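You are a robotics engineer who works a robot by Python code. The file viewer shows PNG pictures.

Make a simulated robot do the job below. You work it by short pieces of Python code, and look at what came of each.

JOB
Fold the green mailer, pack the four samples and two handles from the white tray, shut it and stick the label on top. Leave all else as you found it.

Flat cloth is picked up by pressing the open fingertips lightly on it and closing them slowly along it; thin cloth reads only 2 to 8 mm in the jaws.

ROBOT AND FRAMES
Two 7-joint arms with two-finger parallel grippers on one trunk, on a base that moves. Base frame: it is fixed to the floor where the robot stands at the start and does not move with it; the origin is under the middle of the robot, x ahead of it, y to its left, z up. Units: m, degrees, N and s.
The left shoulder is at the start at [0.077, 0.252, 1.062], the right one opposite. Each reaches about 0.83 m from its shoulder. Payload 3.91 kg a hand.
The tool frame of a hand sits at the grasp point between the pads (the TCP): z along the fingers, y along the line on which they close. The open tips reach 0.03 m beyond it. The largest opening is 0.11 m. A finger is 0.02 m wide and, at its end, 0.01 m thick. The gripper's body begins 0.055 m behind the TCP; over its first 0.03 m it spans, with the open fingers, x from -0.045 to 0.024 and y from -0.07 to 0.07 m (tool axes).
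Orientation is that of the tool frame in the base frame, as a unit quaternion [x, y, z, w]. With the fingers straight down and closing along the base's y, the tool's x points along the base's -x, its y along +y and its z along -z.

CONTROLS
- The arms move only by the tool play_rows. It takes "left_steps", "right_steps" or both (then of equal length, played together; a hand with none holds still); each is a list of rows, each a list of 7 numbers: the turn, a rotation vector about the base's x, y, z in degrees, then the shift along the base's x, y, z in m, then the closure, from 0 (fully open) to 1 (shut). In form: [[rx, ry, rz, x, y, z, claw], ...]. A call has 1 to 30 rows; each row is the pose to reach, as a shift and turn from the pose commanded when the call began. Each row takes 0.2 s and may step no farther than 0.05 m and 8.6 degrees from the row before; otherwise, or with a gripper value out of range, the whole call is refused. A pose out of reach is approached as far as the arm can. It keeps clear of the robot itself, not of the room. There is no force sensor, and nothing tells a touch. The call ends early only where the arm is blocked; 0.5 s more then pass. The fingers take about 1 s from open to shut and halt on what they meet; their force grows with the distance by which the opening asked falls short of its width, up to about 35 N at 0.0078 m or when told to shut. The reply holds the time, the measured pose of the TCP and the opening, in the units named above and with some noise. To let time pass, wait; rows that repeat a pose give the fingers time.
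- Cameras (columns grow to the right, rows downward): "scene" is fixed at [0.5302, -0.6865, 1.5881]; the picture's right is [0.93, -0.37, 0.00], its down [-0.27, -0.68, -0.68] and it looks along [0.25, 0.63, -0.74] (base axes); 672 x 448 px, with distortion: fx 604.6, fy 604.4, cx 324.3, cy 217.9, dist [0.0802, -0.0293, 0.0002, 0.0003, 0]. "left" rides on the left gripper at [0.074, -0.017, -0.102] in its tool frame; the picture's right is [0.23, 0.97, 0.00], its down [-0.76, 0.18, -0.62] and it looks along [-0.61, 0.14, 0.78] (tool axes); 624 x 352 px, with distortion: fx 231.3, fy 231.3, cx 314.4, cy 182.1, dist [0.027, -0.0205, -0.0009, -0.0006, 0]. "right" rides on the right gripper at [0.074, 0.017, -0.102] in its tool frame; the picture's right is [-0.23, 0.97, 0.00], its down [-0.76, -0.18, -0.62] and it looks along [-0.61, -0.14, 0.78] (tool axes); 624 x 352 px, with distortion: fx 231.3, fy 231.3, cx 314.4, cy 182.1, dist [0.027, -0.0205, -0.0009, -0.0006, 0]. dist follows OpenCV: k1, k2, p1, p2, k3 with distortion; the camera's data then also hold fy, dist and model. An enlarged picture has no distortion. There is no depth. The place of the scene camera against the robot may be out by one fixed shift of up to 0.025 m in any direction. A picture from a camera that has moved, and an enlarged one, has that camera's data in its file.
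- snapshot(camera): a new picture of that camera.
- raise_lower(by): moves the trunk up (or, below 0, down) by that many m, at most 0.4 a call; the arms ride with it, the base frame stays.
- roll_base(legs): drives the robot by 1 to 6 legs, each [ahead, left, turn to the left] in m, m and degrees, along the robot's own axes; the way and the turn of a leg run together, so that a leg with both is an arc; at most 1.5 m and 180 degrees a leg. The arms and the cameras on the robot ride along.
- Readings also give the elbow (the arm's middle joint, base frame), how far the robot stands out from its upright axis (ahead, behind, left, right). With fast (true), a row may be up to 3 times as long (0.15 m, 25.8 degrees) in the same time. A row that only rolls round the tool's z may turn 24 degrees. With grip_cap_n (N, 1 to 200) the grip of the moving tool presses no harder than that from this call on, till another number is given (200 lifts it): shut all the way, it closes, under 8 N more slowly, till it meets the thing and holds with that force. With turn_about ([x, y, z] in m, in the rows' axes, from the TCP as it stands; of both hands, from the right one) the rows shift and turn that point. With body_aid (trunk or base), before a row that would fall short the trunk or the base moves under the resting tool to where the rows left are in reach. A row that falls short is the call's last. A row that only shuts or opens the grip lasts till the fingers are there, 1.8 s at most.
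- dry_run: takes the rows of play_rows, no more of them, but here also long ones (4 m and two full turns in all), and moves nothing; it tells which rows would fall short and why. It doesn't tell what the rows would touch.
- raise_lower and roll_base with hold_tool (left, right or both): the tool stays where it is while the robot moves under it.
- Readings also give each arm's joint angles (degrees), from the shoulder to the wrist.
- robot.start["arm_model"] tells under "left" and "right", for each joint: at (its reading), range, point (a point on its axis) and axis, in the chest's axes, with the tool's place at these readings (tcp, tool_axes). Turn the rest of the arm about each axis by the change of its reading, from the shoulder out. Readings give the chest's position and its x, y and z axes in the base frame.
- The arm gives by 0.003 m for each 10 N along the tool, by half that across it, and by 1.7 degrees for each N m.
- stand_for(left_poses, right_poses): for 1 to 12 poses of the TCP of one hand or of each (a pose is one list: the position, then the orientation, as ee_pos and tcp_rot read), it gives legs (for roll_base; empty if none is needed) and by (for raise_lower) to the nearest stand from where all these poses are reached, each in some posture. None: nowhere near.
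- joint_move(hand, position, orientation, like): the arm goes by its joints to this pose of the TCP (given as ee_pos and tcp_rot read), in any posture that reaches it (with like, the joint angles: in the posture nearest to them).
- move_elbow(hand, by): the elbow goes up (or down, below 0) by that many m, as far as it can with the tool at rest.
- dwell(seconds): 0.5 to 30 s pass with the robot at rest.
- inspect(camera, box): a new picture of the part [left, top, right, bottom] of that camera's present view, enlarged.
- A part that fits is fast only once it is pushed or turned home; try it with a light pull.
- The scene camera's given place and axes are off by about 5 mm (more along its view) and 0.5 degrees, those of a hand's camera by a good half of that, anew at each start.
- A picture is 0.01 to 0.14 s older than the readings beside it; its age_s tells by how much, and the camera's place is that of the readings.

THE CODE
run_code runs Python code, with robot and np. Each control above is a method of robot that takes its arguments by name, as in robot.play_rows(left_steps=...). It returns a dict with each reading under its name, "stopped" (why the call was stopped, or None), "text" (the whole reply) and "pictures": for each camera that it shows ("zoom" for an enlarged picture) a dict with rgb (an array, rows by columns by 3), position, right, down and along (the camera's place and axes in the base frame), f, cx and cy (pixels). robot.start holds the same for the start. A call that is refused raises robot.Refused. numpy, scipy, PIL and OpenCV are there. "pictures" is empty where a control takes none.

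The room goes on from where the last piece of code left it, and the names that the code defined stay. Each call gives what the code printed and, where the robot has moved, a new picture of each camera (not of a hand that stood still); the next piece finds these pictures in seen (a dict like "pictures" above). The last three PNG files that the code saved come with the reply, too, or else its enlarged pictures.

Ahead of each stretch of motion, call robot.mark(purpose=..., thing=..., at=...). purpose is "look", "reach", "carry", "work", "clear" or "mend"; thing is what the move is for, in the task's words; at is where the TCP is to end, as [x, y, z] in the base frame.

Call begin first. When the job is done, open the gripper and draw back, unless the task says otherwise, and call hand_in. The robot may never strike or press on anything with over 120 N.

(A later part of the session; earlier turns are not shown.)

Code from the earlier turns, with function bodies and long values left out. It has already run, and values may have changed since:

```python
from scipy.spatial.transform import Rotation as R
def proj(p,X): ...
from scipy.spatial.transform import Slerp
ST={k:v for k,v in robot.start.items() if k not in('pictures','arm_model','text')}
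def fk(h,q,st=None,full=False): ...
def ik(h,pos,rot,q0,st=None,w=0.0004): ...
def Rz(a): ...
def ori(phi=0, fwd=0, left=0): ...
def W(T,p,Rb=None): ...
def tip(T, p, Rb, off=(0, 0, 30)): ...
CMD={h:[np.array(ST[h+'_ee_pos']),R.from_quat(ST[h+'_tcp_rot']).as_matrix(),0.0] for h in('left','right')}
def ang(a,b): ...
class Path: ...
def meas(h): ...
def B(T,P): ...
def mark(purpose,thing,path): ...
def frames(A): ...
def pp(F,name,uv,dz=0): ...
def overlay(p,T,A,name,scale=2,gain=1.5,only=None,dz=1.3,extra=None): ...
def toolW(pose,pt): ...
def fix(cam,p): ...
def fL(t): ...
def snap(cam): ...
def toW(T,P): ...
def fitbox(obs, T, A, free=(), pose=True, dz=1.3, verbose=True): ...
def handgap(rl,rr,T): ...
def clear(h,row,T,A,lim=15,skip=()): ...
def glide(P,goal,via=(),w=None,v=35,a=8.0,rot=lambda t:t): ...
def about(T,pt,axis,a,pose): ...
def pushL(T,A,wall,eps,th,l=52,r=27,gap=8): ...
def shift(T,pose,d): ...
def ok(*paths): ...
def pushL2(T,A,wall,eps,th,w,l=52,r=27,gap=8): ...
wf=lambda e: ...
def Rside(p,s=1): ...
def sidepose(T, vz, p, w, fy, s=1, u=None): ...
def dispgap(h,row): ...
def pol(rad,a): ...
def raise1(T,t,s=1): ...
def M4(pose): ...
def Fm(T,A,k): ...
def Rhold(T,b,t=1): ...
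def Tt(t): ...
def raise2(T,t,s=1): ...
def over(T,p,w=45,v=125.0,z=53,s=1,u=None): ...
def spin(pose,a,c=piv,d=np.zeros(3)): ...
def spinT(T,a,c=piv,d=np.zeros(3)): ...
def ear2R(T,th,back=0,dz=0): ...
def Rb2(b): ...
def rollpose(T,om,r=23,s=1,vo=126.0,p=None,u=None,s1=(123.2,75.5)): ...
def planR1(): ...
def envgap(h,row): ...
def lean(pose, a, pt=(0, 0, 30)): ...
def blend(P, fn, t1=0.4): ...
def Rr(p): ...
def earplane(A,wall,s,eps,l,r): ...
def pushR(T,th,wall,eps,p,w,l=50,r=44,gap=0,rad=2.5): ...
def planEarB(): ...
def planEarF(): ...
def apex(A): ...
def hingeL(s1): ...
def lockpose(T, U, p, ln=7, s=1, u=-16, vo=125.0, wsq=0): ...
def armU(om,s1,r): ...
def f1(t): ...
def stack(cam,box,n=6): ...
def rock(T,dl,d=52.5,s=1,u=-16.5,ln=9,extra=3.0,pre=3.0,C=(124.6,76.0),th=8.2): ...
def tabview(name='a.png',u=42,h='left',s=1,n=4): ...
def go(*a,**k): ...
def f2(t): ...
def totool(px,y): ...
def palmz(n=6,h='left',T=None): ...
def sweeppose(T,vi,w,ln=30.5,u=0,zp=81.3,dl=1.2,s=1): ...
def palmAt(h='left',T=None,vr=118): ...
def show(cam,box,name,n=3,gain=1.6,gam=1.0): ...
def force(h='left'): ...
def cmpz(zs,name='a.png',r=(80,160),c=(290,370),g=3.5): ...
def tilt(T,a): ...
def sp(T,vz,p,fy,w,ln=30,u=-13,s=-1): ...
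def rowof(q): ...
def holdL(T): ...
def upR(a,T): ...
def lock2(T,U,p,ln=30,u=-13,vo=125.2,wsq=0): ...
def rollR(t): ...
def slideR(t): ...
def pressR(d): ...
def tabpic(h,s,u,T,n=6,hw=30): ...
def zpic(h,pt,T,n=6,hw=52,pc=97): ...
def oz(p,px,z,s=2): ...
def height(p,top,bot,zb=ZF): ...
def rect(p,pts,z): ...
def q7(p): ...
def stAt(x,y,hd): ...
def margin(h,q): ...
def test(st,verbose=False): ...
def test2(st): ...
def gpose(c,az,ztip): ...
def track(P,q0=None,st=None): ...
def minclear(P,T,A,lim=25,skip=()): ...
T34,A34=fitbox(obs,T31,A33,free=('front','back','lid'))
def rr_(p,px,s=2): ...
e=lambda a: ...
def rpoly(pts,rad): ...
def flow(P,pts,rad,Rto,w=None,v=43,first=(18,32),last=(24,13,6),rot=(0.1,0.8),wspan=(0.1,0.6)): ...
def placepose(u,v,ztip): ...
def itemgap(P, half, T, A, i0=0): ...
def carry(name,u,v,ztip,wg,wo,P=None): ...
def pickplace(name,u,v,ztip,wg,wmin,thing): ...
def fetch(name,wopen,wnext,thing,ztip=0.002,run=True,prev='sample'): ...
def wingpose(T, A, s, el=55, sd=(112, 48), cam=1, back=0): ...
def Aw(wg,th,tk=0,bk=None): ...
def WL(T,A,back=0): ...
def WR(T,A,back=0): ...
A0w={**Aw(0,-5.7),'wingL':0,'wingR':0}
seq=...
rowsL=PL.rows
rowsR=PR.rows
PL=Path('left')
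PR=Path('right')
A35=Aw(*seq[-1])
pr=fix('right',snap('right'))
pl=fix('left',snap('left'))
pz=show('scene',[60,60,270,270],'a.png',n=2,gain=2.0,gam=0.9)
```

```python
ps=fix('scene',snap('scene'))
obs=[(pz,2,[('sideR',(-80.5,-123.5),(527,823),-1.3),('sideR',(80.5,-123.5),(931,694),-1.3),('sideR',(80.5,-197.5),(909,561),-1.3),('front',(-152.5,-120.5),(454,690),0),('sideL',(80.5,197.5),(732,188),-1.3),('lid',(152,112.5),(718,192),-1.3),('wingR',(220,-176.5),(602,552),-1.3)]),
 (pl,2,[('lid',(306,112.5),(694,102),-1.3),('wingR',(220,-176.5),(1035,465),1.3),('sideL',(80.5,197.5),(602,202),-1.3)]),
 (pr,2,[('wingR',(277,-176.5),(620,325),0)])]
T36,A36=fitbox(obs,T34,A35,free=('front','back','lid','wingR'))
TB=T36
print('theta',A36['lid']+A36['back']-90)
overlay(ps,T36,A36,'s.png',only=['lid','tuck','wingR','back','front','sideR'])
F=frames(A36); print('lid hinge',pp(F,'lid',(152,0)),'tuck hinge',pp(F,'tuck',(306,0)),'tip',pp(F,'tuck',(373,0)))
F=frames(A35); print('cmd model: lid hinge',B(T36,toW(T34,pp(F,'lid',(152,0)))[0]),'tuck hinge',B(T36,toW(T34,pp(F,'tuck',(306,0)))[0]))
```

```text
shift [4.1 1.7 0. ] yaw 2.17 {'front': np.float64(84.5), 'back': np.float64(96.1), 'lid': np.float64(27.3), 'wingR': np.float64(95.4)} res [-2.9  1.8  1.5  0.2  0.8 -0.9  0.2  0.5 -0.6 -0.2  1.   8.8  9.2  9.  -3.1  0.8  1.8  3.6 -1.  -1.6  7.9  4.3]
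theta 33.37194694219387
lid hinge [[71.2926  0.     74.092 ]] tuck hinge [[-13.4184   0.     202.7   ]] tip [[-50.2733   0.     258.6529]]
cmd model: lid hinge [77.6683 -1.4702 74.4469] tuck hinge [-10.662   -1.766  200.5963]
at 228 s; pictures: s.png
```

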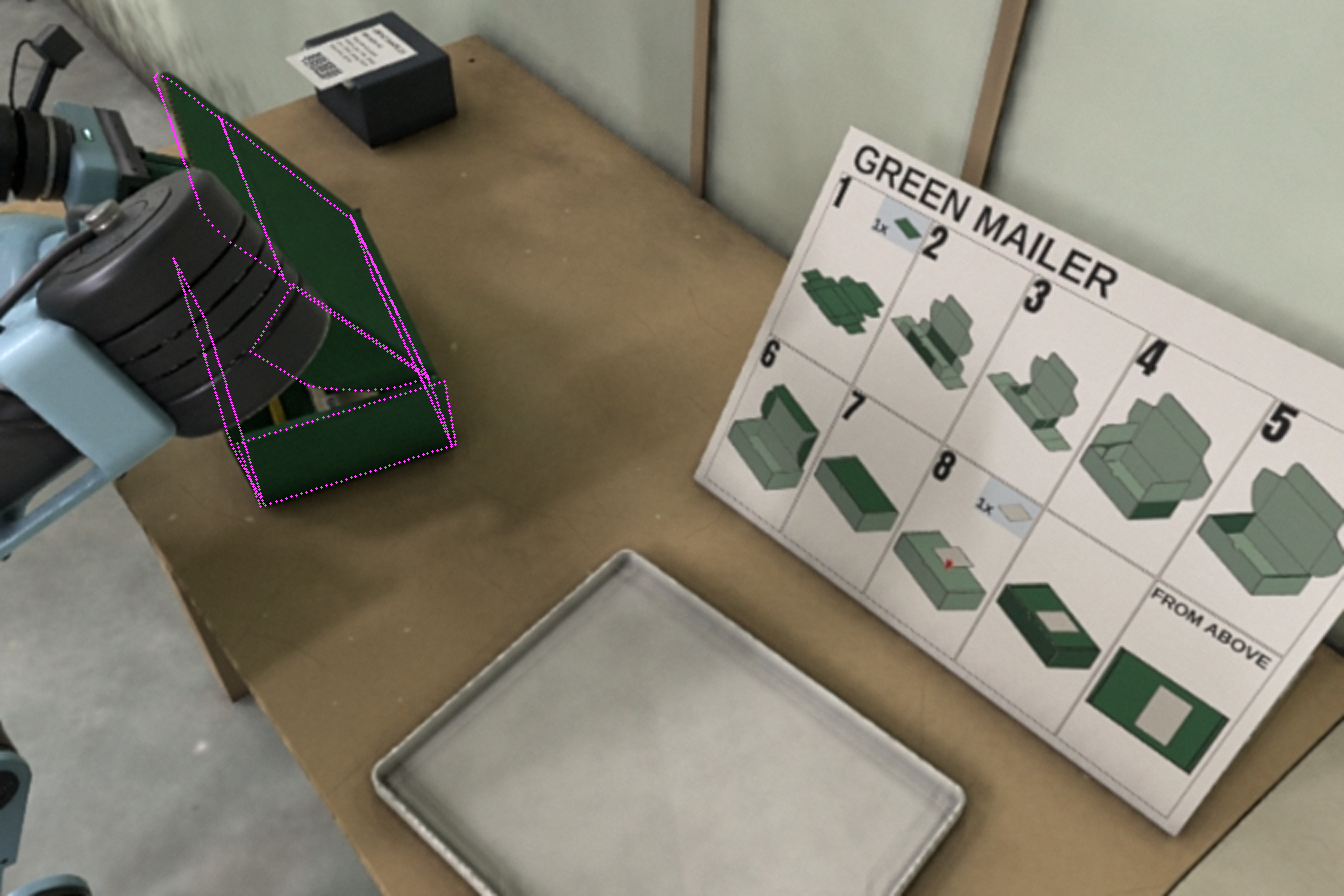

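```python
obs=[(pz,2,[('sideR',(-80.5,-123.5),(527,823),-1.3),('sideR',(80.5,-123.5),(931,694),-1.3),('sideR',(80.5,-197.5),(909,561),-1.3),('front',(-152.5,-120.5),(454,690),0),('sideL',(80.5,197.5),(732,188),-1.3),('lid',(152,112.5),(720,193),-1.3)]),
 (pl,2,[('wingR',(220,-176.5),(1035,465),1.3),('sideL',(80.5,197.5),(602,202),-1.3)]),
 (pr,2,[('wingR',(277,-176.5),(620,325),0)])]
T36,A36=fitbox(obs,T34,{**A35,'back':91,'lid':34},free=('front','back','lid'))
TB=T36
def At(th,tk,bk=91.0,wg=88): return {**A36,'back':bk,'lid':th+90-bk,'tuck':tk,'wingL':wg,'wingR':wg}
def tuckpt(th,tk,t,bk=91.0):
    return pp(frames(At(th,tk,bk)),'tuck',(306+t,0),-1.35)[0]
def lidpt(th,s,bk=91.0):
    return pp(frames(At(th,0,bk)),'lid',(152+s,0),-1.35)[0]
def Rv(ln): return ori(-90,ln,0)   # camera right, closing along u, fingers leaning forward by ln
print(Rv(20).round(2))
for th,tk in((35,0),(35,35),(35,70),(45,100),(60,103),(66,103),(76,95),(90,86)): print(th,tk,'hinge',tuckpt(th,tk,0).round(0),'t30',tuckpt(th,tk,30).round(0),'t45',tuckpt(th,tk,45).round(0),'tip',tuckpt(th,tk,67).round(0))
```

```text
shift [3.9 1.6 0. ] yaw 2.52 {'front': np.float64(84.2), 'back': np.float64(93.5), 'lid': np.float64(31.3)} res [-2.   2.2  2.  -0.3  1.3 -1.4  0.4  1.1 -1.9 -0.1  2.4  7.1  0.4  1.4 -1.6 -1.   3.1 -1.2]
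[[ 0.   -0.94  0.34]
 [-1.   -0.    0.  ]
 [ 0.   -0.34 -0.94]]
35 0 hinge [ -9.   0. 201.] t30 [-27.   0. 226.] t45 [-35.   0. 238.] tip [-48.   0. 256.]
35 35 hinge [-10.   0. 202.] t30 [-38.   0. 212.] t45 [-52.   0. 217.] tip [-73.   0. 225.]
35 70 hinge [-11.   0. 202.] t30 [-40.   0. 194.] t45 [-54.   0. 190.] tip [-76.   0. 185.]
45 100 hinge [-32.   0. 184.] t30 [-49.   0. 160.] t45 [-58.   0. 147.] tip [-71.   0. 129.]
60 103 hinge [-57.   0. 152.] t30 [-66.   0. 123.] t45 [-70.   0. 109.] tip [-77.   0.  88.]
66 103 hinge [-64.   0. 137.] t30 [-70.   0. 108.] t45 [-73.   0.  93.] tip [-77.   0.  72.]
76 95 hinge [-73.   0. 112.] t30 [-78.   0.  82.] t45 [-80.   0.  68.] tip [-84.   0.  46.]
90 86 hinge [-78.   0.  75.] t30 [-80.   0.  45.] t45 [-81.   0.  30.] tip [-82.   0.   8.]
at 228 s; pictures: none, as the robot has not moved
```

```python
VT=-52; BK=92.0
def tuckL(th,tk,ln,w,t=40,gap=0,bk=None,T=None):
    bk=BK if bk is None else bk; T=T36 if T is None else T
    af=ln-(th+tk-180)           # angle between the fingers and the tuck
    F=frames(At(th,tk,bk))
    if af>90: P=pp(F,'tuck',(306+t+10,VT),-1.35-gap)[0]; off=(0,w/2+10,30)
    else: P=pp(F,'tuck',(306+t,VT),-1.35-gap)[0]; off=(0,w/2,30)
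    return (*tip(T,P,Rv(ln),off),w)
PL=Path('left'); PL.to(PL.cur[:2],w=22,n=1)
PL.to(WL(T34,A35,30),n=1)
pre=tuckL(35,0,12,42,gap=14)
glide(PL,pre[:2],via=[W(T36,[-95,135,215]),W(T36,[-75,175,345]),W(T36,[0,20,345])],w=42,v=42,a=8,rot=lambda t:np.clip((t-0.03)/0.85,0,1))
A_=At(35,0,BK)
print(len(PL.rows),minclear(PL,T36,A_),round(min(handgap(rr,CMD['right'],T36) for rr in PL.rows)))
for rr,t in zip(PL.rows,track(PL)): print(B(T36,toolW(rr,(0,0,30))).round(0),t)
print(ok(PL)); print(ST['right_elbow'],ST['left_elbow'])
q=track(PL)[-1][1]
for th,tk,ln,w in((35,0,12,42),(35,30,11,43),(35,55,10,45),(35,70,8,46),(42,92,10,46),(50,108,14,45),(68,108,32,45)):
    g=tuckL(th,tk,ln,w); q,e_,a=ik('left',g[0],g[1],q); print(th,tk,round(e_*1000+a,1),q.round(0),clear('left',rowof(g),T36,At(th,tk,BK),lim=15),round(handgap(rowof(g),CMD['right'],T36)))
```

```text
17 ({'fing/wingL': (3.3, 0), 'fing/tuck': (4.2, 7)}, {'tray': 355.0, 'card': 304.0, 'table': 127.0}) 70
[-14. 108. 137.] (np.float64(0.0), array([ 131.,   38.,  -99.,  136., -150.,   83.,   97.]))
[-41. 107. 150.] (np.float64(0.0), array([ 133.,   39.,  -97.,  141., -147.,   87.,   99.]))
[-48. 115. 168.] (np.float64(0.0), array([ 132.,   43.,  -90.,  142., -140.,   84.,   87.]))
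[-52. 120. 184.] (np.float64(0.0), array([ 131.,   46.,  -83.,  141., -132.,   82.,   75.]))
[-54. 123. 201.] (np.float64(0.0), array([ 131.,   48.,  -78.,  138., -123.,   80.,   62.]))
[-54. 124. 219.] (np.float64(0.0), array([ 132.,   48.,  -73.,  134., -114.,   80.,   50.]))
[-52. 123. 235.] (np.float64(0.0), array([ 133.,   46.,  -71.,  130., -106.,   81.,   39.]))
[-49. 118. 251.] (np.float64(0.0), array([ 136.,   44.,  -70.,  124., -100.,   83.,   29.]))
[-44. 110. 265.] (np.float64(0.0), array([138.,  41., -70., 118., -94.,  85.,  20.]))
[-38.  99. 276.] (np.float64(0.0), array([141.,  37., -71., 112., -90.,  88.,  12.]))
[-31.  85. 284.] (np.float64(0.0), array([143.,  32., -73., 106., -86.,  90.,   4.]))
[-24.  68. 290.] (np.float64(0.0), array([146.,  27., -75.,  99., -82.,  92.,  -4.]))
[-17.  49. 292.] (np.float64(0.0), array([148.,  22., -77.,  92., -79.,  94., -11.]))
[-11.  28. 291.] (np.float64(0.0), array([150.,  16., -80.,  86., -77.,  95., -19.]))
[ -5.   6. 286.] (np.float64(0.0), array([151.,  10., -83.,  79., -74.,  97., -26.]))
[ -1. -18. 277.] (np.float64(0.0), array([152.,   4., -86.,  73., -72.,  98., -32.]))
[  2. -52. 257.] (np.float64(0.0), array([151.,  -0., -86.,  71., -74.,  96., -30.]))
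True
[0.4876, -0.1994, 1.2119] [0.2558, 0.5167, 1.1377]
35 0 0.0 [150.   1. -86.  75. -74.  95. -27.] {'fing/tuck': 2.4} 57
35 30 0.0 [149.   3. -86.  81. -74.  94. -23.] {'fing/tuck': 2.4} 38
35 55 0.0 [147.   3. -87.  84. -74.  93. -22.] {'fing/lid': 11.7, 'fing/tuck': 2.3} 21
35 70 0.0 [146.   3. -88.  83. -73.  92. -23.] {'fing/lid': 3.9, 'fing/tuck': 1.4} 20
42 92 0.0 [143.   4. -89.  89. -78.  90. -19.] {'fing/lid': 0.7, 'fing/tuck': 1.4} 4
50 108 0.0 [141.   6. -90.  95. -84.  87. -14.] {'fing/lid': 1.0, 'fing/tuck': 1.4} 1
68 108 0.0 [ 138.    8.  -93.  115. -108.   84.    5.] {'fing/front': 14.5, 'fing/lid': 1.0, 'fing/tuck': 1.4} 1
at 228 s; pictures: scene
```

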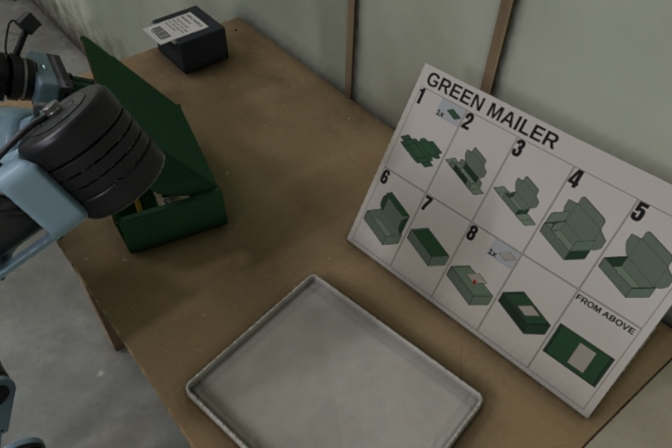

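```python
PL=Path('left'); PL.to(PL.cur[:2],w=22,n=1)
PL.to(shift(T34,WL(T34,A35,33),[0,3,0]),n=1)
glide(PL,pre[:2],via=[W(T36,[-95,150,215]),W(T36,[-75,215,355]),W(T36,[0,35,350])],w=42,v=42,a=8.3,rot=lambda t:np.clip((t-0.03)/0.85,0,1))
mc=minclear(PL,T36,A_); print(len(PL.rows),mc)
assert mc[0]['fing/tuck'][0]>11
mark('reach','tuck flap of the green mailer',PL)
r=go(PL)
pr=fix('right',snap('right')); pl=fix('left',snap('left')); ps=fix('scene',snap('scene'))
overlay(pl,T36,A_,'l.png',only=['lid','tuck','wingR','back','s1R','sideR'],gain=1.8); overlay(ps,T36,A_,'s.png',only=['lid','tuck','wingR','back','front','sideR'])
```

```text
17 ({'fing/wingL': (3.3, 0), 'fing/tuck': (15.5, 16)}, {'tray': 355.0, 'card': 304.0, 'table': 127.0})
left tcp(box) [ -4.  -51.1 284.4] dev mm [-0.1  0.9 -1.8] deg [-0.02  0.23  0.  ] w 42.1 q [151.  -0. -87.  71. -73.  96. -30.]
right tcp(box) [ -40.5 -108.6  149.8] dev mm [0.8 1.  2.5] deg [0.02 0.24 0.  ] w 2.1 q [ 150.   16. -116.  139.   48. -110.  139.]
at 232 s; pictures: scene, left, l.png, s.png
```

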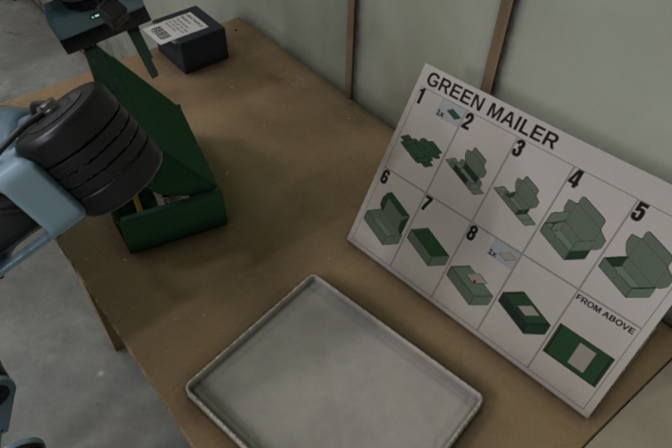

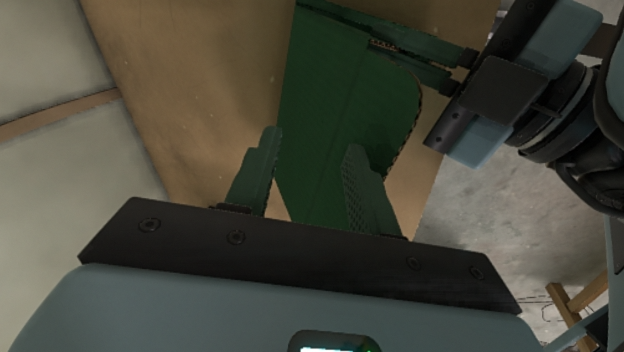

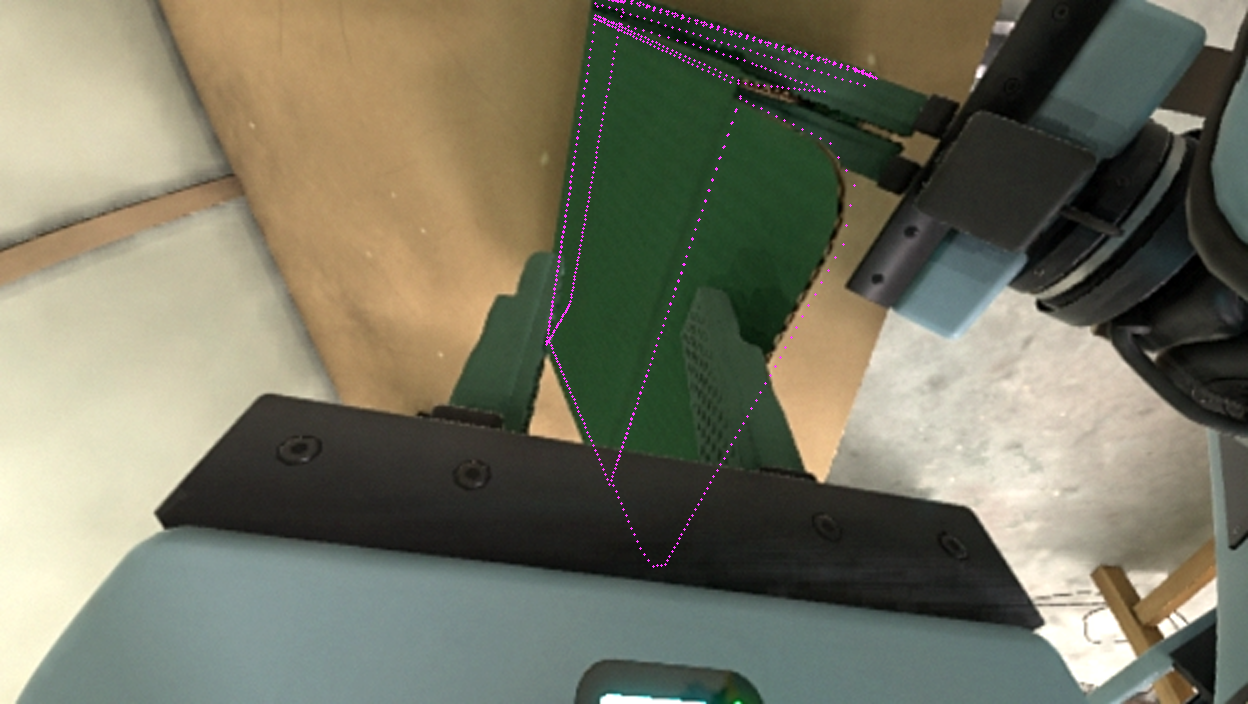

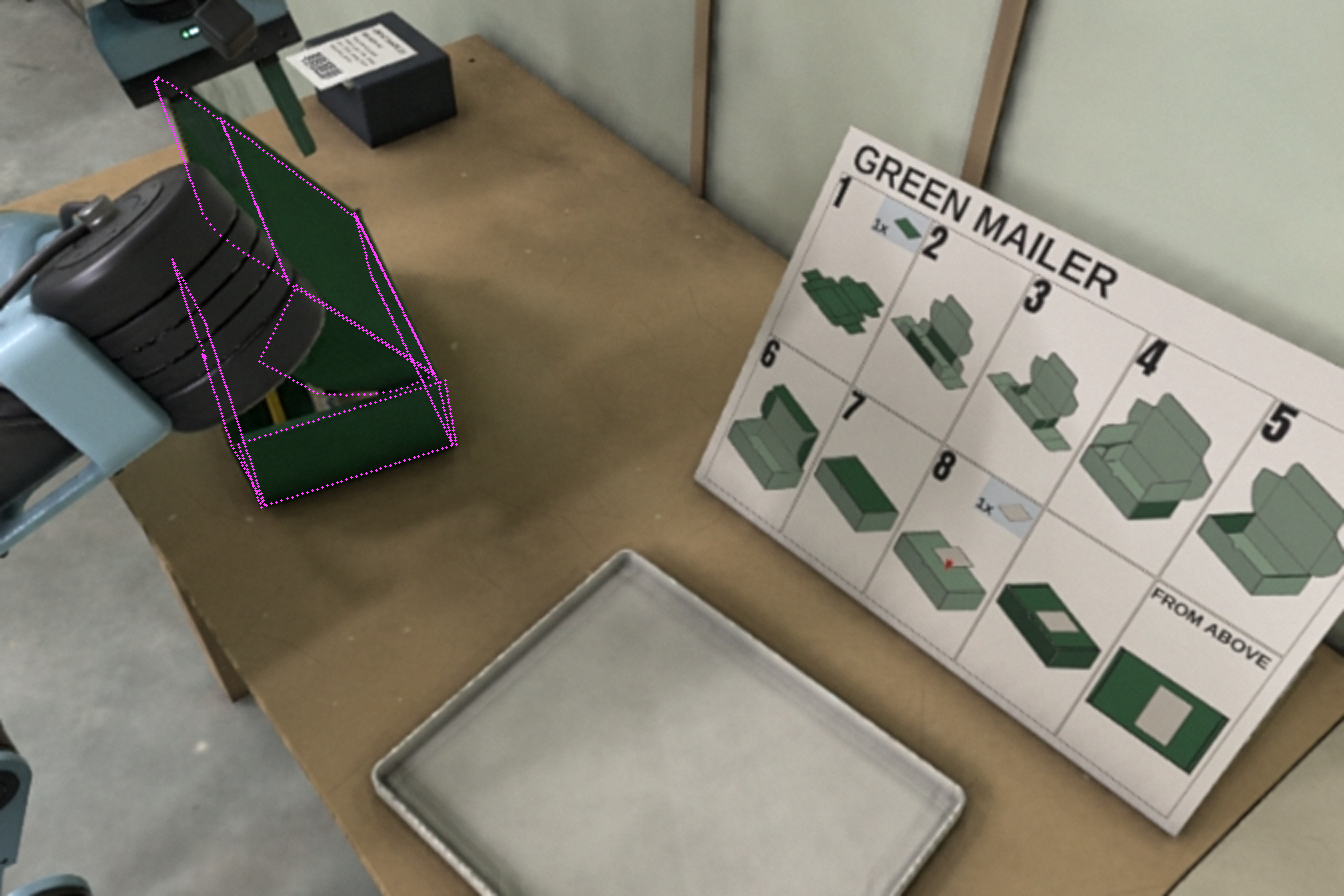

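```python
PL=Path('left')
for tk,ln,w in((0,12,42),(12,12,42),(25,11.5,43),(38,11,44),(50,10,45),(60,9,46),(68,8,46)):
    g=tuckL(34.4,tk,ln,w); PL.add(*rowof(g))
print([B(T36,toolW(rr,(0,55*(1-rr[2]),30))).round(0).tolist() for rr in PL.rows])
mark('work','fold the tuck flap of the green mailer',PL)
r=go(PL)
A_=At(34.4,68,BK)
pl=fix('left',snap('left')); ps=fix('scene',snap('scene')); pr=fix('right',snap('right'))
overlay(pl,T36,A_,'l.png',only=['lid','tuck','wingR','back','s1R','sideR'],gain=1.8); overlay(ps,T36,A_,'s.png',only=['lid','tuck','wingR','back','front','sideR']); overlay(pr,T36,A_,'r.png',only=['lid','tuck','wingR','wingL','back','s1R','s1L'],gain=2)
```

```text
[[-28.0, -52.0, 246.0], [-36.0, -52.0, 239.0], [-43.0, -52.0, 230.0], [-48.0, -52.0, 220.0], [-50.0, -52.0, 209.0], [-51.0, -52.0, 201.0], [-50.0, -52.0, 194.0]]
left tcp(box) [-31.3 -51.4 229.6] dev mm [0.  0.6 2.4] deg [0.14 0.21 0.17] w 46.2 q [147.   3. -88.  82. -73.  93. -23.]
right tcp(box) [ -41.  -108.3  149.1] dev mm [0.3 1.3 1.8] deg [ 0.26 -0.03  0.03] w 2.1 q [ 150.   16. -116.  140.   48. -110.  140.]
at 234 s; pictures: scene, left, l.png, s.png, r.png
```

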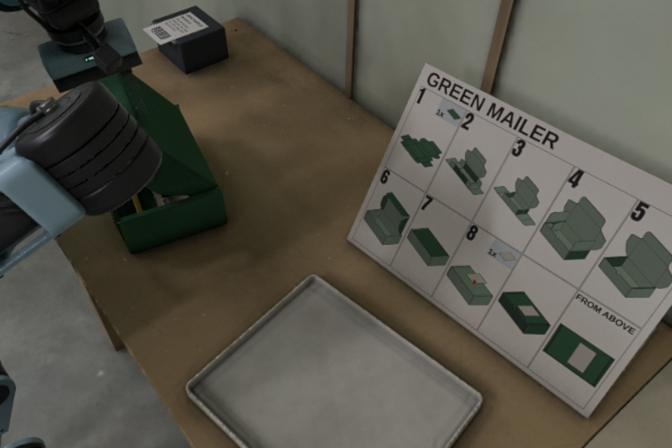

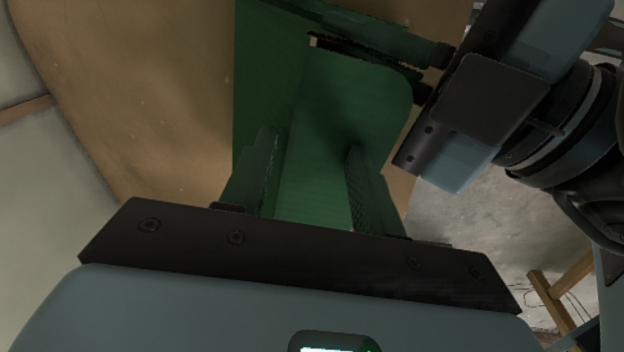

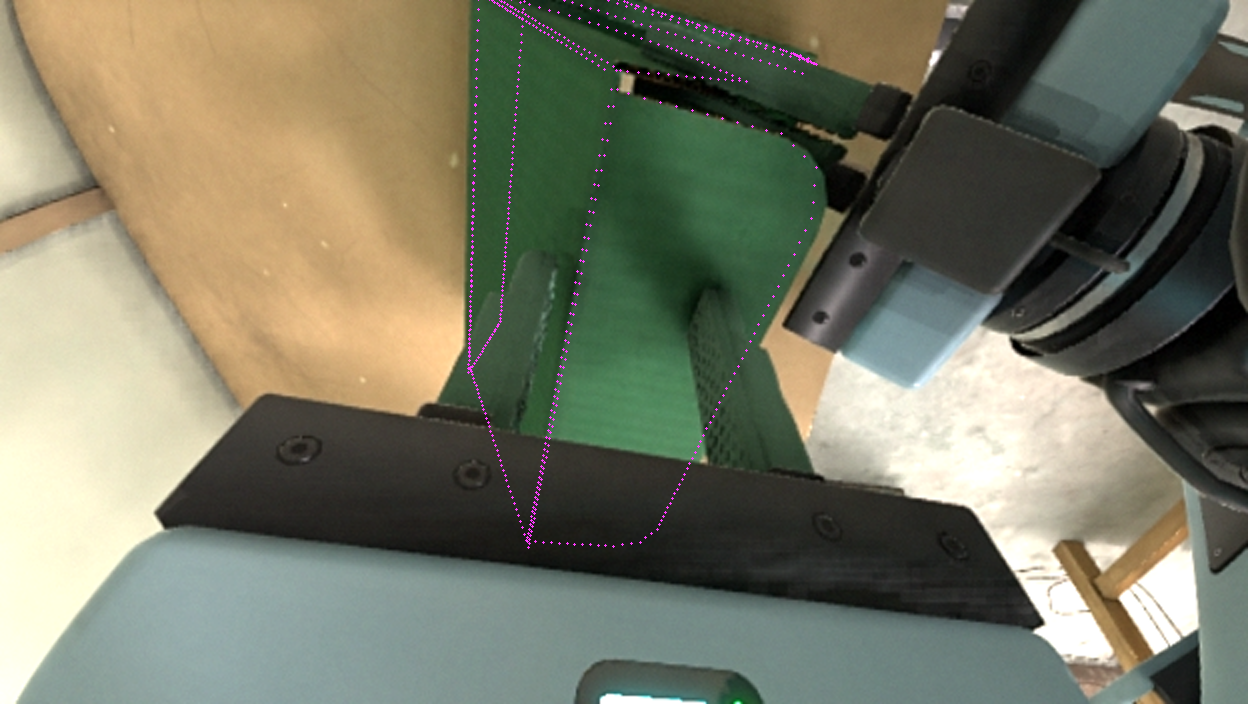

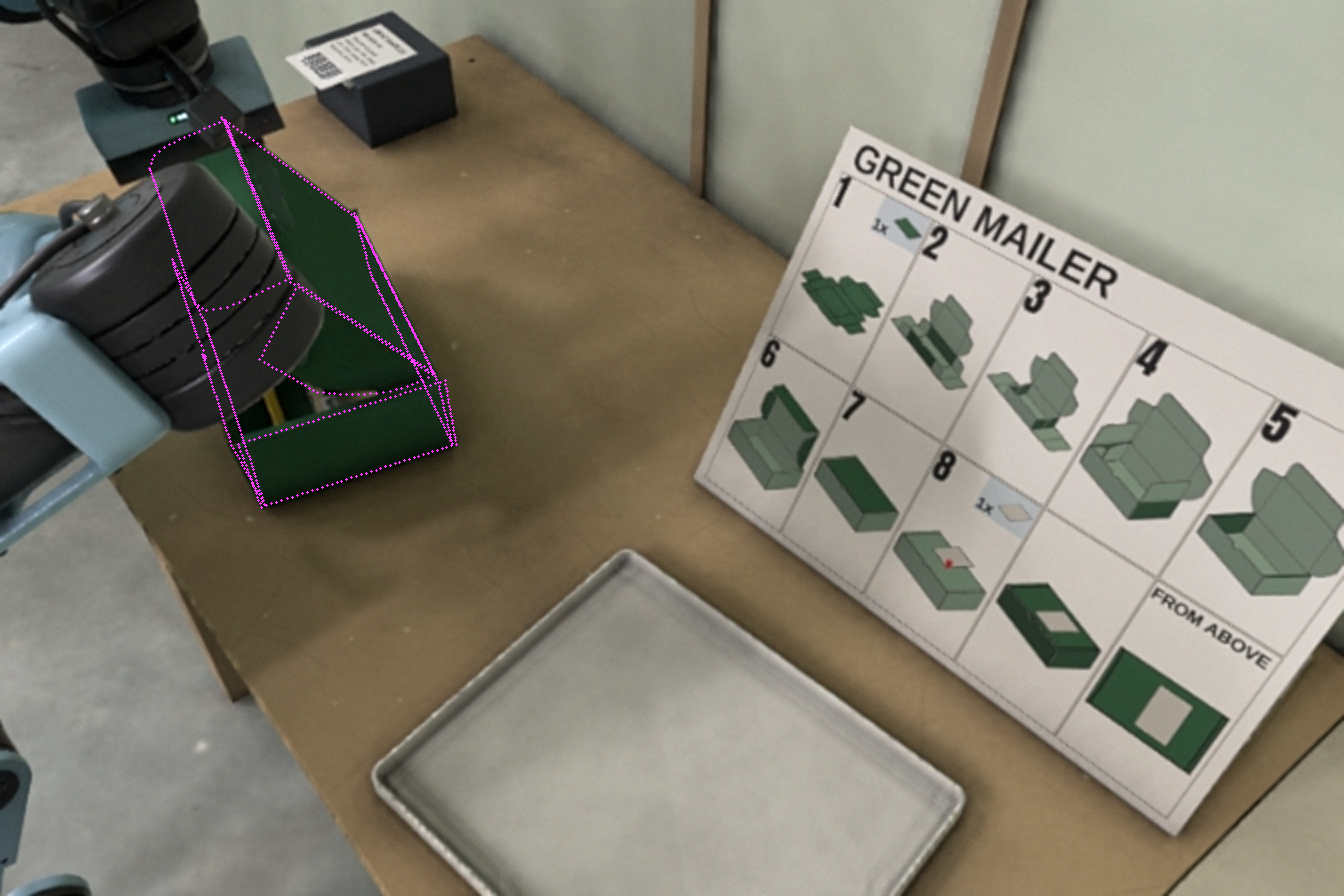

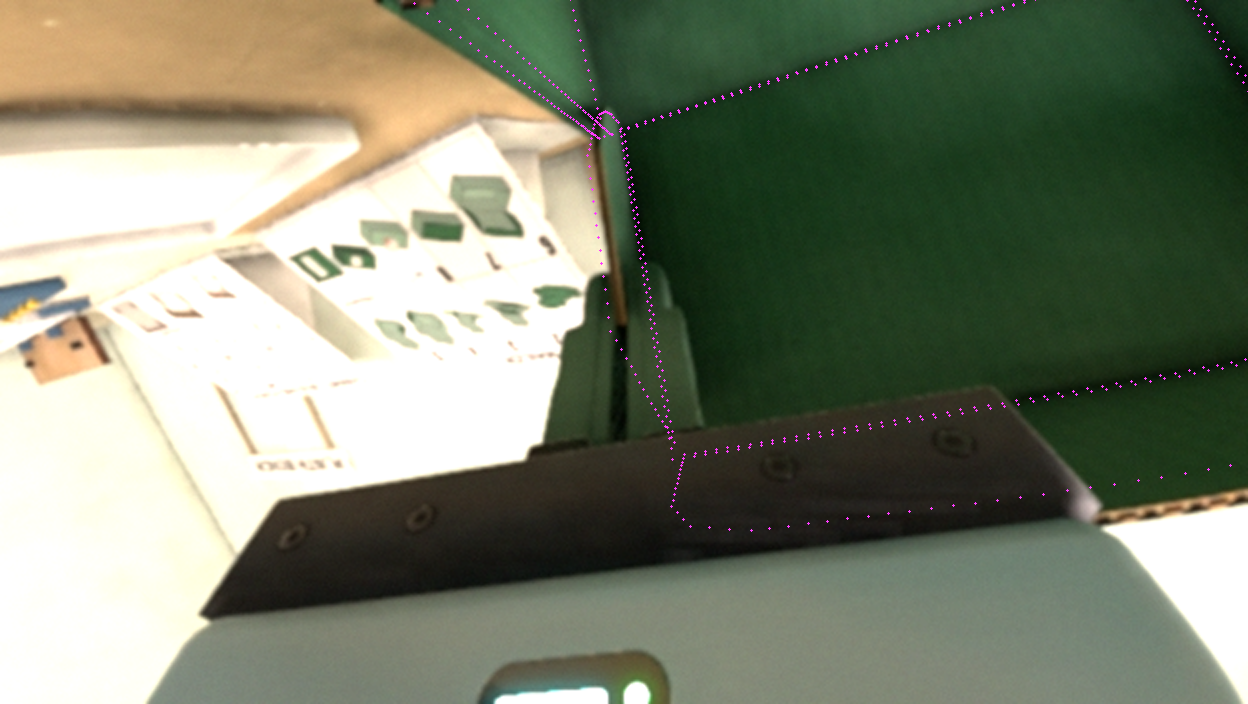

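```python
PR=Path('right'); PL=Path('left')
PL.add(*rowof(tuckL(34.4,74,8,46))); PR.wait(1)
PR.to(PR.cur[:2],w=17,n=1)
b1=shift(T36,WR(T34,A35,26),[0,-3,-8]); PR.to(b1,n=1)
wr=B(T36,toolW(b1,(0,0,-215))); b2=about(T36,wr,[0,0,1],-6,shift(T36,b1,[-6,0,-4])); b3=about(T36,wr,[0,0,1],-13,shift(T36,b1,[-6,0,-2]))
PR.to(b2,n=1).to(b3,n=1)
wait=tip(T36,[-5,-215,125],ori(180,22,0))
glide(PR,wait,via=[b3[0]+T36[:3,:3]@[0.005,-0.045,0.005]],w=4,v=35,a=8)
A_=At(34.4,70,BK,wg=91)
for rr,t in zip(PR.rows,track(PR)): print(B(T36,toolW(rr,(0,0,30))).round(0),t,clear('right',rr,T36,A_,lim=14),round(handgap(PL.rows[0],rr,T36)),envgap('right',rr)['tray'])
print(ok(PL,PR))
q=track(PR)[-1][1]; p_,r_,Pj,Aj=fk('right',q,full=True); print(proj(ps,Pj[[3,5]]).round(0),proj(ps,W(T36,[-85,-120,75])[None]).round(0))
```

```text
[ -13. -111.  137.] (np.float64(0.0), array([ 152.,   15., -118.,  139.,   49., -108.,  141.])) {'fing/tuck': 9.9, 'fing/wingR': 0.6, 'body/tuck': 7.5} 21 256
[ -13. -111.  137.] (np.float64(0.0), array([ 152.,   15., -118.,  139.,   49., -108.,  141.])) {'fing/tuck': 8.7, 'fing/wingR': 6.8, 'body/tuck': 7.5} 21 248
[ -38. -113.  138.] (np.float64(0.0), array([ 154.,   11., -118.,  142.,   54., -109.,  147.])) {'fing/wingR': 6.5} 39 256
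[ -46. -136.  134.] (np.float64(0.0), array([ 157.,    9., -120.,  143.,   61., -110.,  155.])) {'fing/wingR': 6.5} 46 240
[ -52. -163.  136.] (np.float64(0.0), array([ 159.,    8., -121.,  144.,   69., -111.,  161.])) {} 51 222
[ -50. -174.  134.] (np.float64(8.4), array([ 162.,   14., -120.,  144.,   69., -103.,  153.])) {} 55 212
[ -47. -183.  132.] (np.float64(12.4), array([ 162.,   22., -119.,  144.,   70.,  -98.,  143.])) {} 61 203
[ -42. -192.  130.] (np.float64(10.0), array([ 159.,   32., -114.,  144.,   71.,  -96.,  132.])) {} 61 195
[ -36. -199.  129.] (np.float64(1.1), array([ 149.,   42., -103.,  144.,   71.,  -99.,  119.])) {} 62 186
[ -27. -206.  127.] (np.float64(0.0), array([145.,  48., -97., 141.,  75., -98., 109.])) {} 52 178
[ -17. -211.  126.] (np.float64(0.0), array([142.,  51., -93., 136.,  80., -95.,  99.])) {} 30 170
[  -5. -215.  125.] (np.float64(0.0), array([140.,  53., -91., 130.,  85., -94.,  89.])) {} 12 162
12 rows: right hand would fall short: row 6, 7, 8, 9, 10 (row 6: joint 4, 6 at its end (1 is at the shoulder); short by 0.011 m and 6.0 degrees; another posture of the arm reaches the last pose; with body_aid the robot looks for a place from which the rows are in reach)
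False
[[114. 376.]
 [ 69. 124.]] [[115. 222.]]
at 234 s; pictures: scene
```

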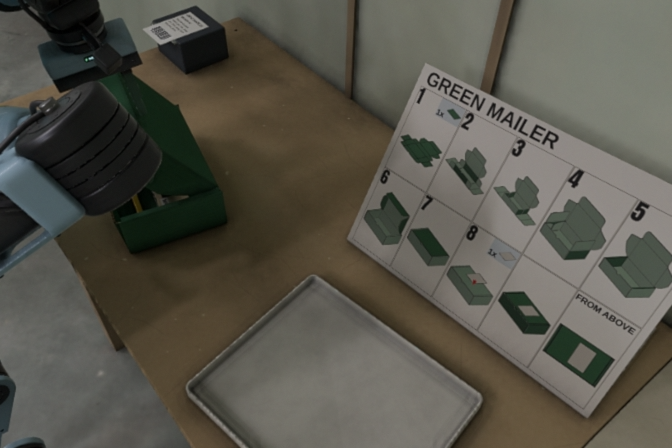

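```python
PR=Path('right'); PR.wait(1); PR.to(PR.cur[:2],w=17,n=1); PR.to(b1,n=1); PR.to(b2,n=1).to(b3,n=1)
wait=tip(T36,[70,-275,115],ori(180,42,0))
glide(PR,wait,via=[b3[0]+T36[:3,:3]@[0.045,-0.045,0.0]],w=4,v=38,a=8)
for rr,t in zip(PR.rows,track(PR)): print(B(T36,toolW(rr,(0,0,30))).round(0),t,clear('right',rr,T36,A_,lim=20),round(handgap(PL.rows[0],rr,T36)),envgap('right',rr))
print(ok(PL,PR))
q=track(PR)[-1][1]; p_,r_,Pj,Aj=fk('right',q,full=True); print(proj(ps,Pj[[3,5]]).round(0),proj(ps,wait[0][None]).round(0))
print([round(handgap(rowof(tuckL(th,tk,ln,w)),PR.cur,T36)) for th,tk,ln,w in((42,92,10,46),(50,108,14,45),(68,108,32,45))])
```

```text
[ -13. -111.  137.] (np.float64(0.0), array([ 152.,   15., -118.,  139.,   49., -108.,  141.])) {'fing/tuck': 9.9, 'fing/wingR': 0.6, 'body/tuck': 7.5} 21 {'tray': 256, 'card': 299, 'table': np.float64(88.8)}
[ -13. -111.  137.] (np.float64(0.0), array([ 152.,   15., -118.,  139.,   49., -108.,  141.])) {'fing/tuck': 8.7, 'fing/wingR': 6.8, 'body/tuck': 7.5} 21 {'tray': 248, 'card': 297, 'table': np.float64(88.8)}
[ -38. -113.  138.] (np.float64(0.0), array([ 154.,   11., -118.,  142.,   54., -109.,  147.])) {'fing/tuck': 18.9, 'fing/wingR': 6.5} 39 {'tray': 256, 'card': 319, 'table': np.float64(90.2)}
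[ -46. -136.  134.] (np.float64(0.0), array([ 157.,    9., -120.,  143.,   61., -110.,  155.])) {'fing/wingR': 6.5} 46 {'tray': 240, 'card': 321, 'table': np.float64(86.2)}
[ -52. -163.  136.] (np.float64(0.0), array([ 159.,    8., -121.,  144.,   69., -111.,  161.])) {} 51 {'tray': 222, 'card': 322, 'table': np.float64(88.2)}
[ -29. -184.  132.] (np.float64(8.8), array([ 161.,   19., -124.,  144.,   63., -102.,  148.])) {'body/tuck': 18.9} 57 {'tray': 196, 'card': 294, 'table': np.float64(101.3)}
[  -4. -207.  128.] (np.float64(9.0), array([ 158.,   34., -122.,  144.,   57.,  -97.,  131.])) {} 74 {'tray': 168, 'card': 265, 'table': np.float64(113.3)}
[  20. -229.  124.] (np.float64(0.0), array([ 141.,   52., -104.,  144.,   50.,  -99.,  109.])) {} 68 {'tray': 140, 'card': 238, 'table': np.float64(116.0)}
[  45. -252.  119.] (np.float64(0.0), array([133.,  60., -94., 139.,  52., -94.,  94.])) {} 61 {'tray': 114, 'card': 212, 'table': np.float64(112.2)}
[  70. -275.  115.] (np.float64(0.0), array([128.,  66., -87., 133.,  56., -88.,  81.])) {} 70 {'tray': 91, 'card': 188, 'table': np.float64(108.3)}
10 rows: right hand would fall short: row 6, 7, 8, 9, 10 (row 6: joint 4, 6 at its end (1 is at the shoulder); short by 0.028 m and 6.0 degrees; another posture of the arm reaches the last pose; with body_aid the robot looks for a place from which the rows are in reach)
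False
[[ 92. 487.]
 [107. 189.]] [[231. 237.]]
[63, 61, 66]
at 234 s; pictures: scene
```

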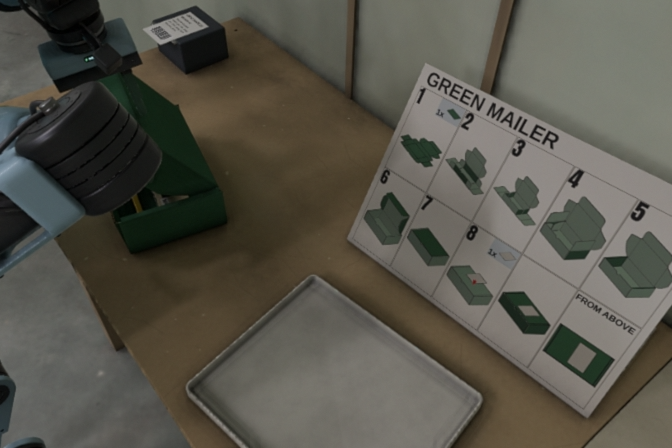

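```python
p_,r_,Pj,Aj=fk('right',ST['right_joint angles'],full=True); SH=Pj[1]
# wrist centre in the tool frame: nearest point of joint 6's axis to the tool axis
zax=r_[:,2]; Mx=np.c_[zax,-Aj[5]]; sol=np.linalg.lstsq(Mx,Pj[5]-p_,rcond=None)[0]; LW=sol[0]*1000; print('wrist',LW,SH)
wd=lambda pose:round(np.linalg.norm(toolW(pose,(0,0,LW))-SH)*1000)
print(wd(meas('right')),wd(b1),wd(b2),wd(b3),wd(wait))
b2=about(T36,B(T36,toolW(b1,(0,0,LW))),[0,0,1],-6,shift(T36,b1,[-4,0,-3])); b3=about(T36,B(T36,toolW(b1,(0,0,LW))),[0,0,1],-13.5,shift(T36,b1,[2,-3,0]))
wait=tip(T36,[75,-275,112],ori(180,42,0))
w0_,w1_=toolW(b3,(0,0,LW))-SH,toolW(wait,(0,0,LW))-SH; slr=Slerp([0,1],R.from_matrix([b3[1],wait[1]]))
def outR(t):
    d=(1-t)*w0_/np.linalg.norm(w0_)+t*w1_/np.linalg.norm(w1_); d/=np.linalg.norm(d); rad=np.linalg.norm(w0_)+(np.linalg.norm(w1_)-np.linalg.norm(w0_))*t
    Rm=Rz(-16*np.sin(np.pi*t))@slr(float(t**1.5)).as_matrix(); return SH+d*rad-Rm@[0,0,LW/1000],Rm,17-13*t
PR=Path('right'); PR.wait(1); PR.to(PR.cur[:2],w=17,n=1); PR.to(b1,n=1); PR.to(b2,n=1).to(b3,n=1); PR.curve(outR,v=42,a=8)
for rr,t in zip(PR.rows,track(PR)): print(B(T36,toolW(rr,(0,0,30))).round(0),wd(rr),t,clear('right',rr,T36,A_,lim=20),round(handgap(PL.rows[0],rr,T36)),envgap('right',rr)['tray'])
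print(ok(PL,PR))
```

```text
wrist -189.9892445729335 [ 0.1826 -0.2148  1.0724]
280 265 260 258 309
[ -13. -111.  137.] 279 (np.float64(0.0), array([ 152.,   15., -118.,  139.,   49., -108.,  141.])) {'fing/tuck': 9.9, 'fing/wingR': 0.6, 'body/tuck': 7.5} 21 256
[ -13. -111.  137.] 279 (np.float64(0.0), array([ 152.,   15., -118.,  139.,   49., -108.,  141.])) {'fing/tuck': 8.7, 'fing/wingR': 6.8, 'body/tuck': 7.5} 21 248
[ -38. -113.  138.] 265 (np.float64(0.0), array([ 154.,   11., -118.,  142.,   54., -109.,  147.])) {'fing/tuck': 18.9, 'fing/wingR': 6.5} 39 256
[ -44. -134.  135.] 263 (np.float64(0.0), array([ 157.,    9., -120.,  143.,   61., -110.,  154.])) {'fing/wingR': 3.9} 43 241
[ -44. -164.  138.] 262 (np.float64(0.0), array([ 159.,    9., -121.,  143.,   68., -110.,  159.])) {} 45 219
[ -21. -199.  139.] 271 (np.float64(0.0), array([ 159.,   17., -124.,  141.,   68., -110.,  155.])) {'body/tuck': 15.4} 53 185
[   4. -232.  137.] 280 (np.float64(0.0), array([ 157.,   27., -123.,  139.,   64., -110.,  147.])) {} 46 153
[  34. -257.  132.] 290 (np.float64(0.0), array([ 151.,   40., -118.,  137.,   56., -108.,  131.])) {} 47 124
[  58. -268.  126.] 298 (np.float64(0.0), array([ 144.,   51., -109.,  136.,   51., -104.,  115.])) {} 37 107
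[  70. -272.  121.] 304 (np.float64(0.0), array([ 137.,   57., -100.,  135.,   50.,  -98.,  102.])) {} 43 98
[  75. -274.  117.] 309 (np.float64(0.0), array([131.,  62., -93., 133.,  52., -93.,  91.])) {} 56 92
[  75. -275.  112.] 313 (np.float64(0.0), array([127.,  65., -87., 133.,  55., -87.,  81.])) {} 70 88
True
at 234 s; pictures: scene
```

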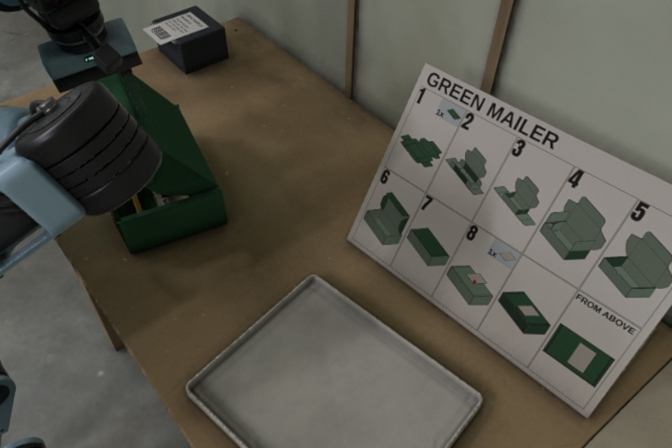

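```python
b1=shift(T36,WR(T34,A35,26),[0,-3,-14]); wr=B(T36,toolW(b1,(0,0,LW)))
b2=about(T36,wr,[0,0,1],-6,shift(T36,b1,[-4,0,-6])); b3=about(T36,wr,[0,0,1],-13.5,shift(T36,b1,[2,-3,-3]))
w0_=toolW(b3,(0,0,LW))-SH; slr=Slerp([0,1],R.from_matrix([b3[1],wait[1]]))
PR=Path('right'); PR.wait(1); PR.to(PR.cur[:2],w=17,n=1); PR.to(b1,n=1); PR.to(b2,n=1).to(b3,n=1); PR.curve(outR,v=42,a=8)
print([clear('right',rr,T36,A_,lim=15) for rr in PR.rows[2:7]])
mark('clear','right lid wing of the green mailer',PR)
r=go(PL,PR)
A_=At(34.4,74,BK)
pl=fix('left',snap('left')); ps=fix('scene',snap('scene'))
overlay(pl,T36,A_,'l.png',only=['lid','tuck','wingR','back','s1R','sideR','front'],gain=1.8); overlay(ps,T36,A_,'s.png',only=['lid','tuck','wingR','back','front','sideR'])
```

```text
[{'fing/wingR': 6.3}, {'fing/wingR': 4.3}, {}, {}, {}]
left tcp(box) [-30.6 -52.6 223. ] dev mm [-0.3 -0.6 -0.1] deg [ 0.05 -0.03  0.25] w 46.4 q [147.   3. -90.  83. -73.  91. -23.]
right tcp(box) [  57.1 -274.8  135.8] dev mm [2.2 0.2 1.5] deg [0.51 0.15 0.01] w 3.4 q [ 150.   64. -113.  132.   59.  -78.   87.]
at 237 s; pictures: scene, right, left, l.png, s.png
```

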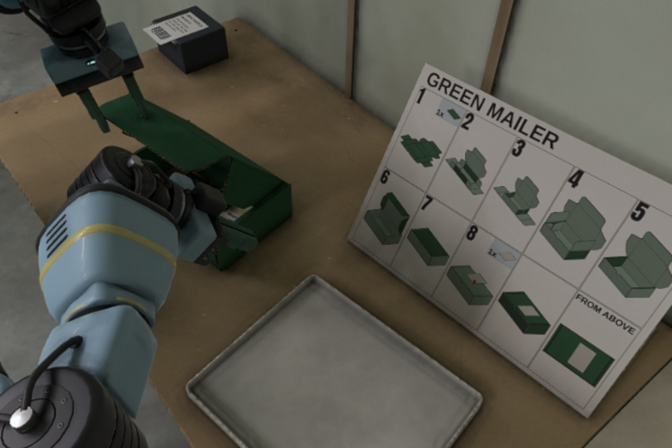

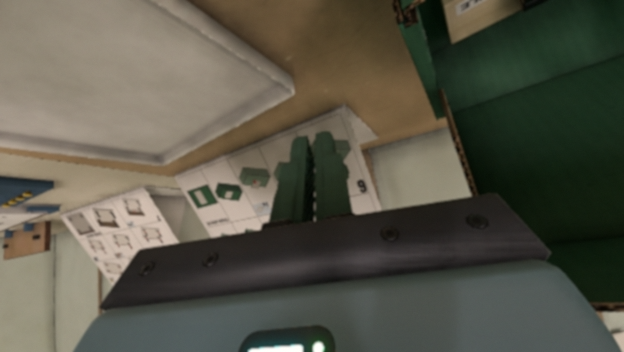

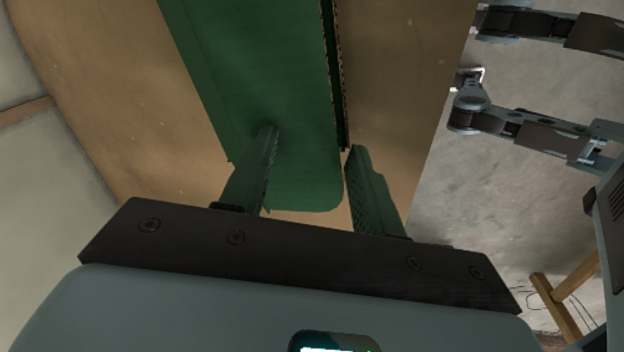

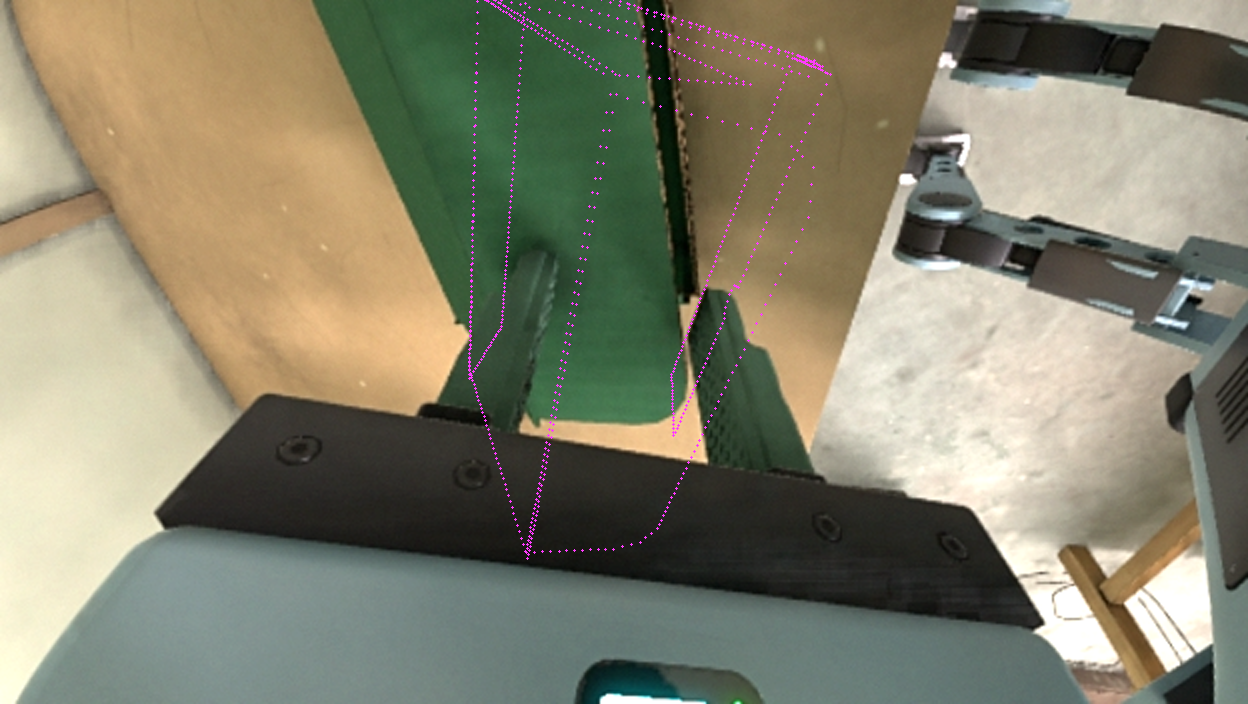

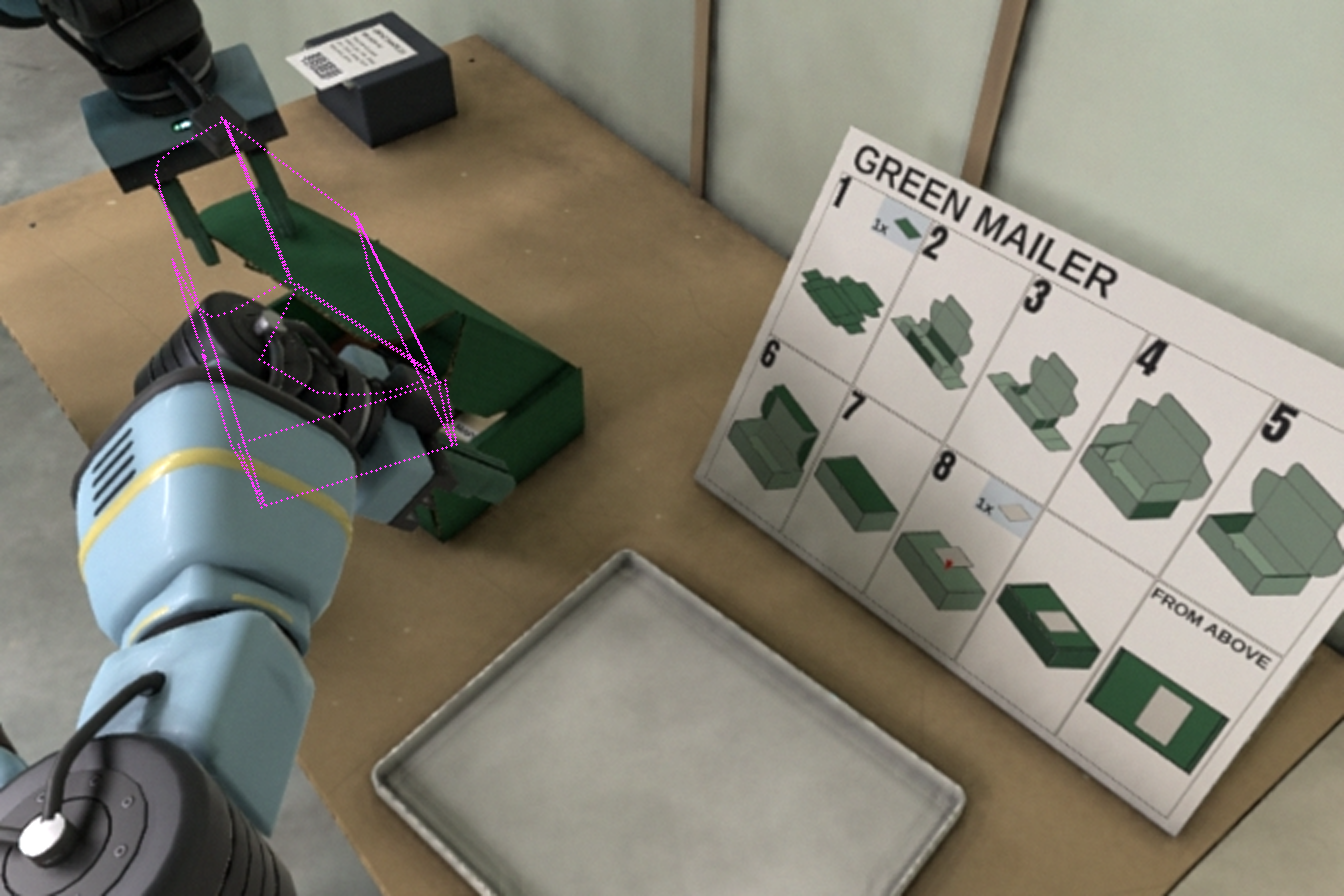

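```python
pz=show('scene',[80,80,320,290],'a.png',n=3,gain=2.2,gam=0.8)
pzl=show('left',[130,0,450,230],'l.png',n=3,gain=2.0,gam=0.8)
pzr=show('right',[340,0,624,320],'r.png',n=3,gain=3.0,gam=0.7)
```

```text
at 237 s; pictures: a.png, l.png, r.png
```

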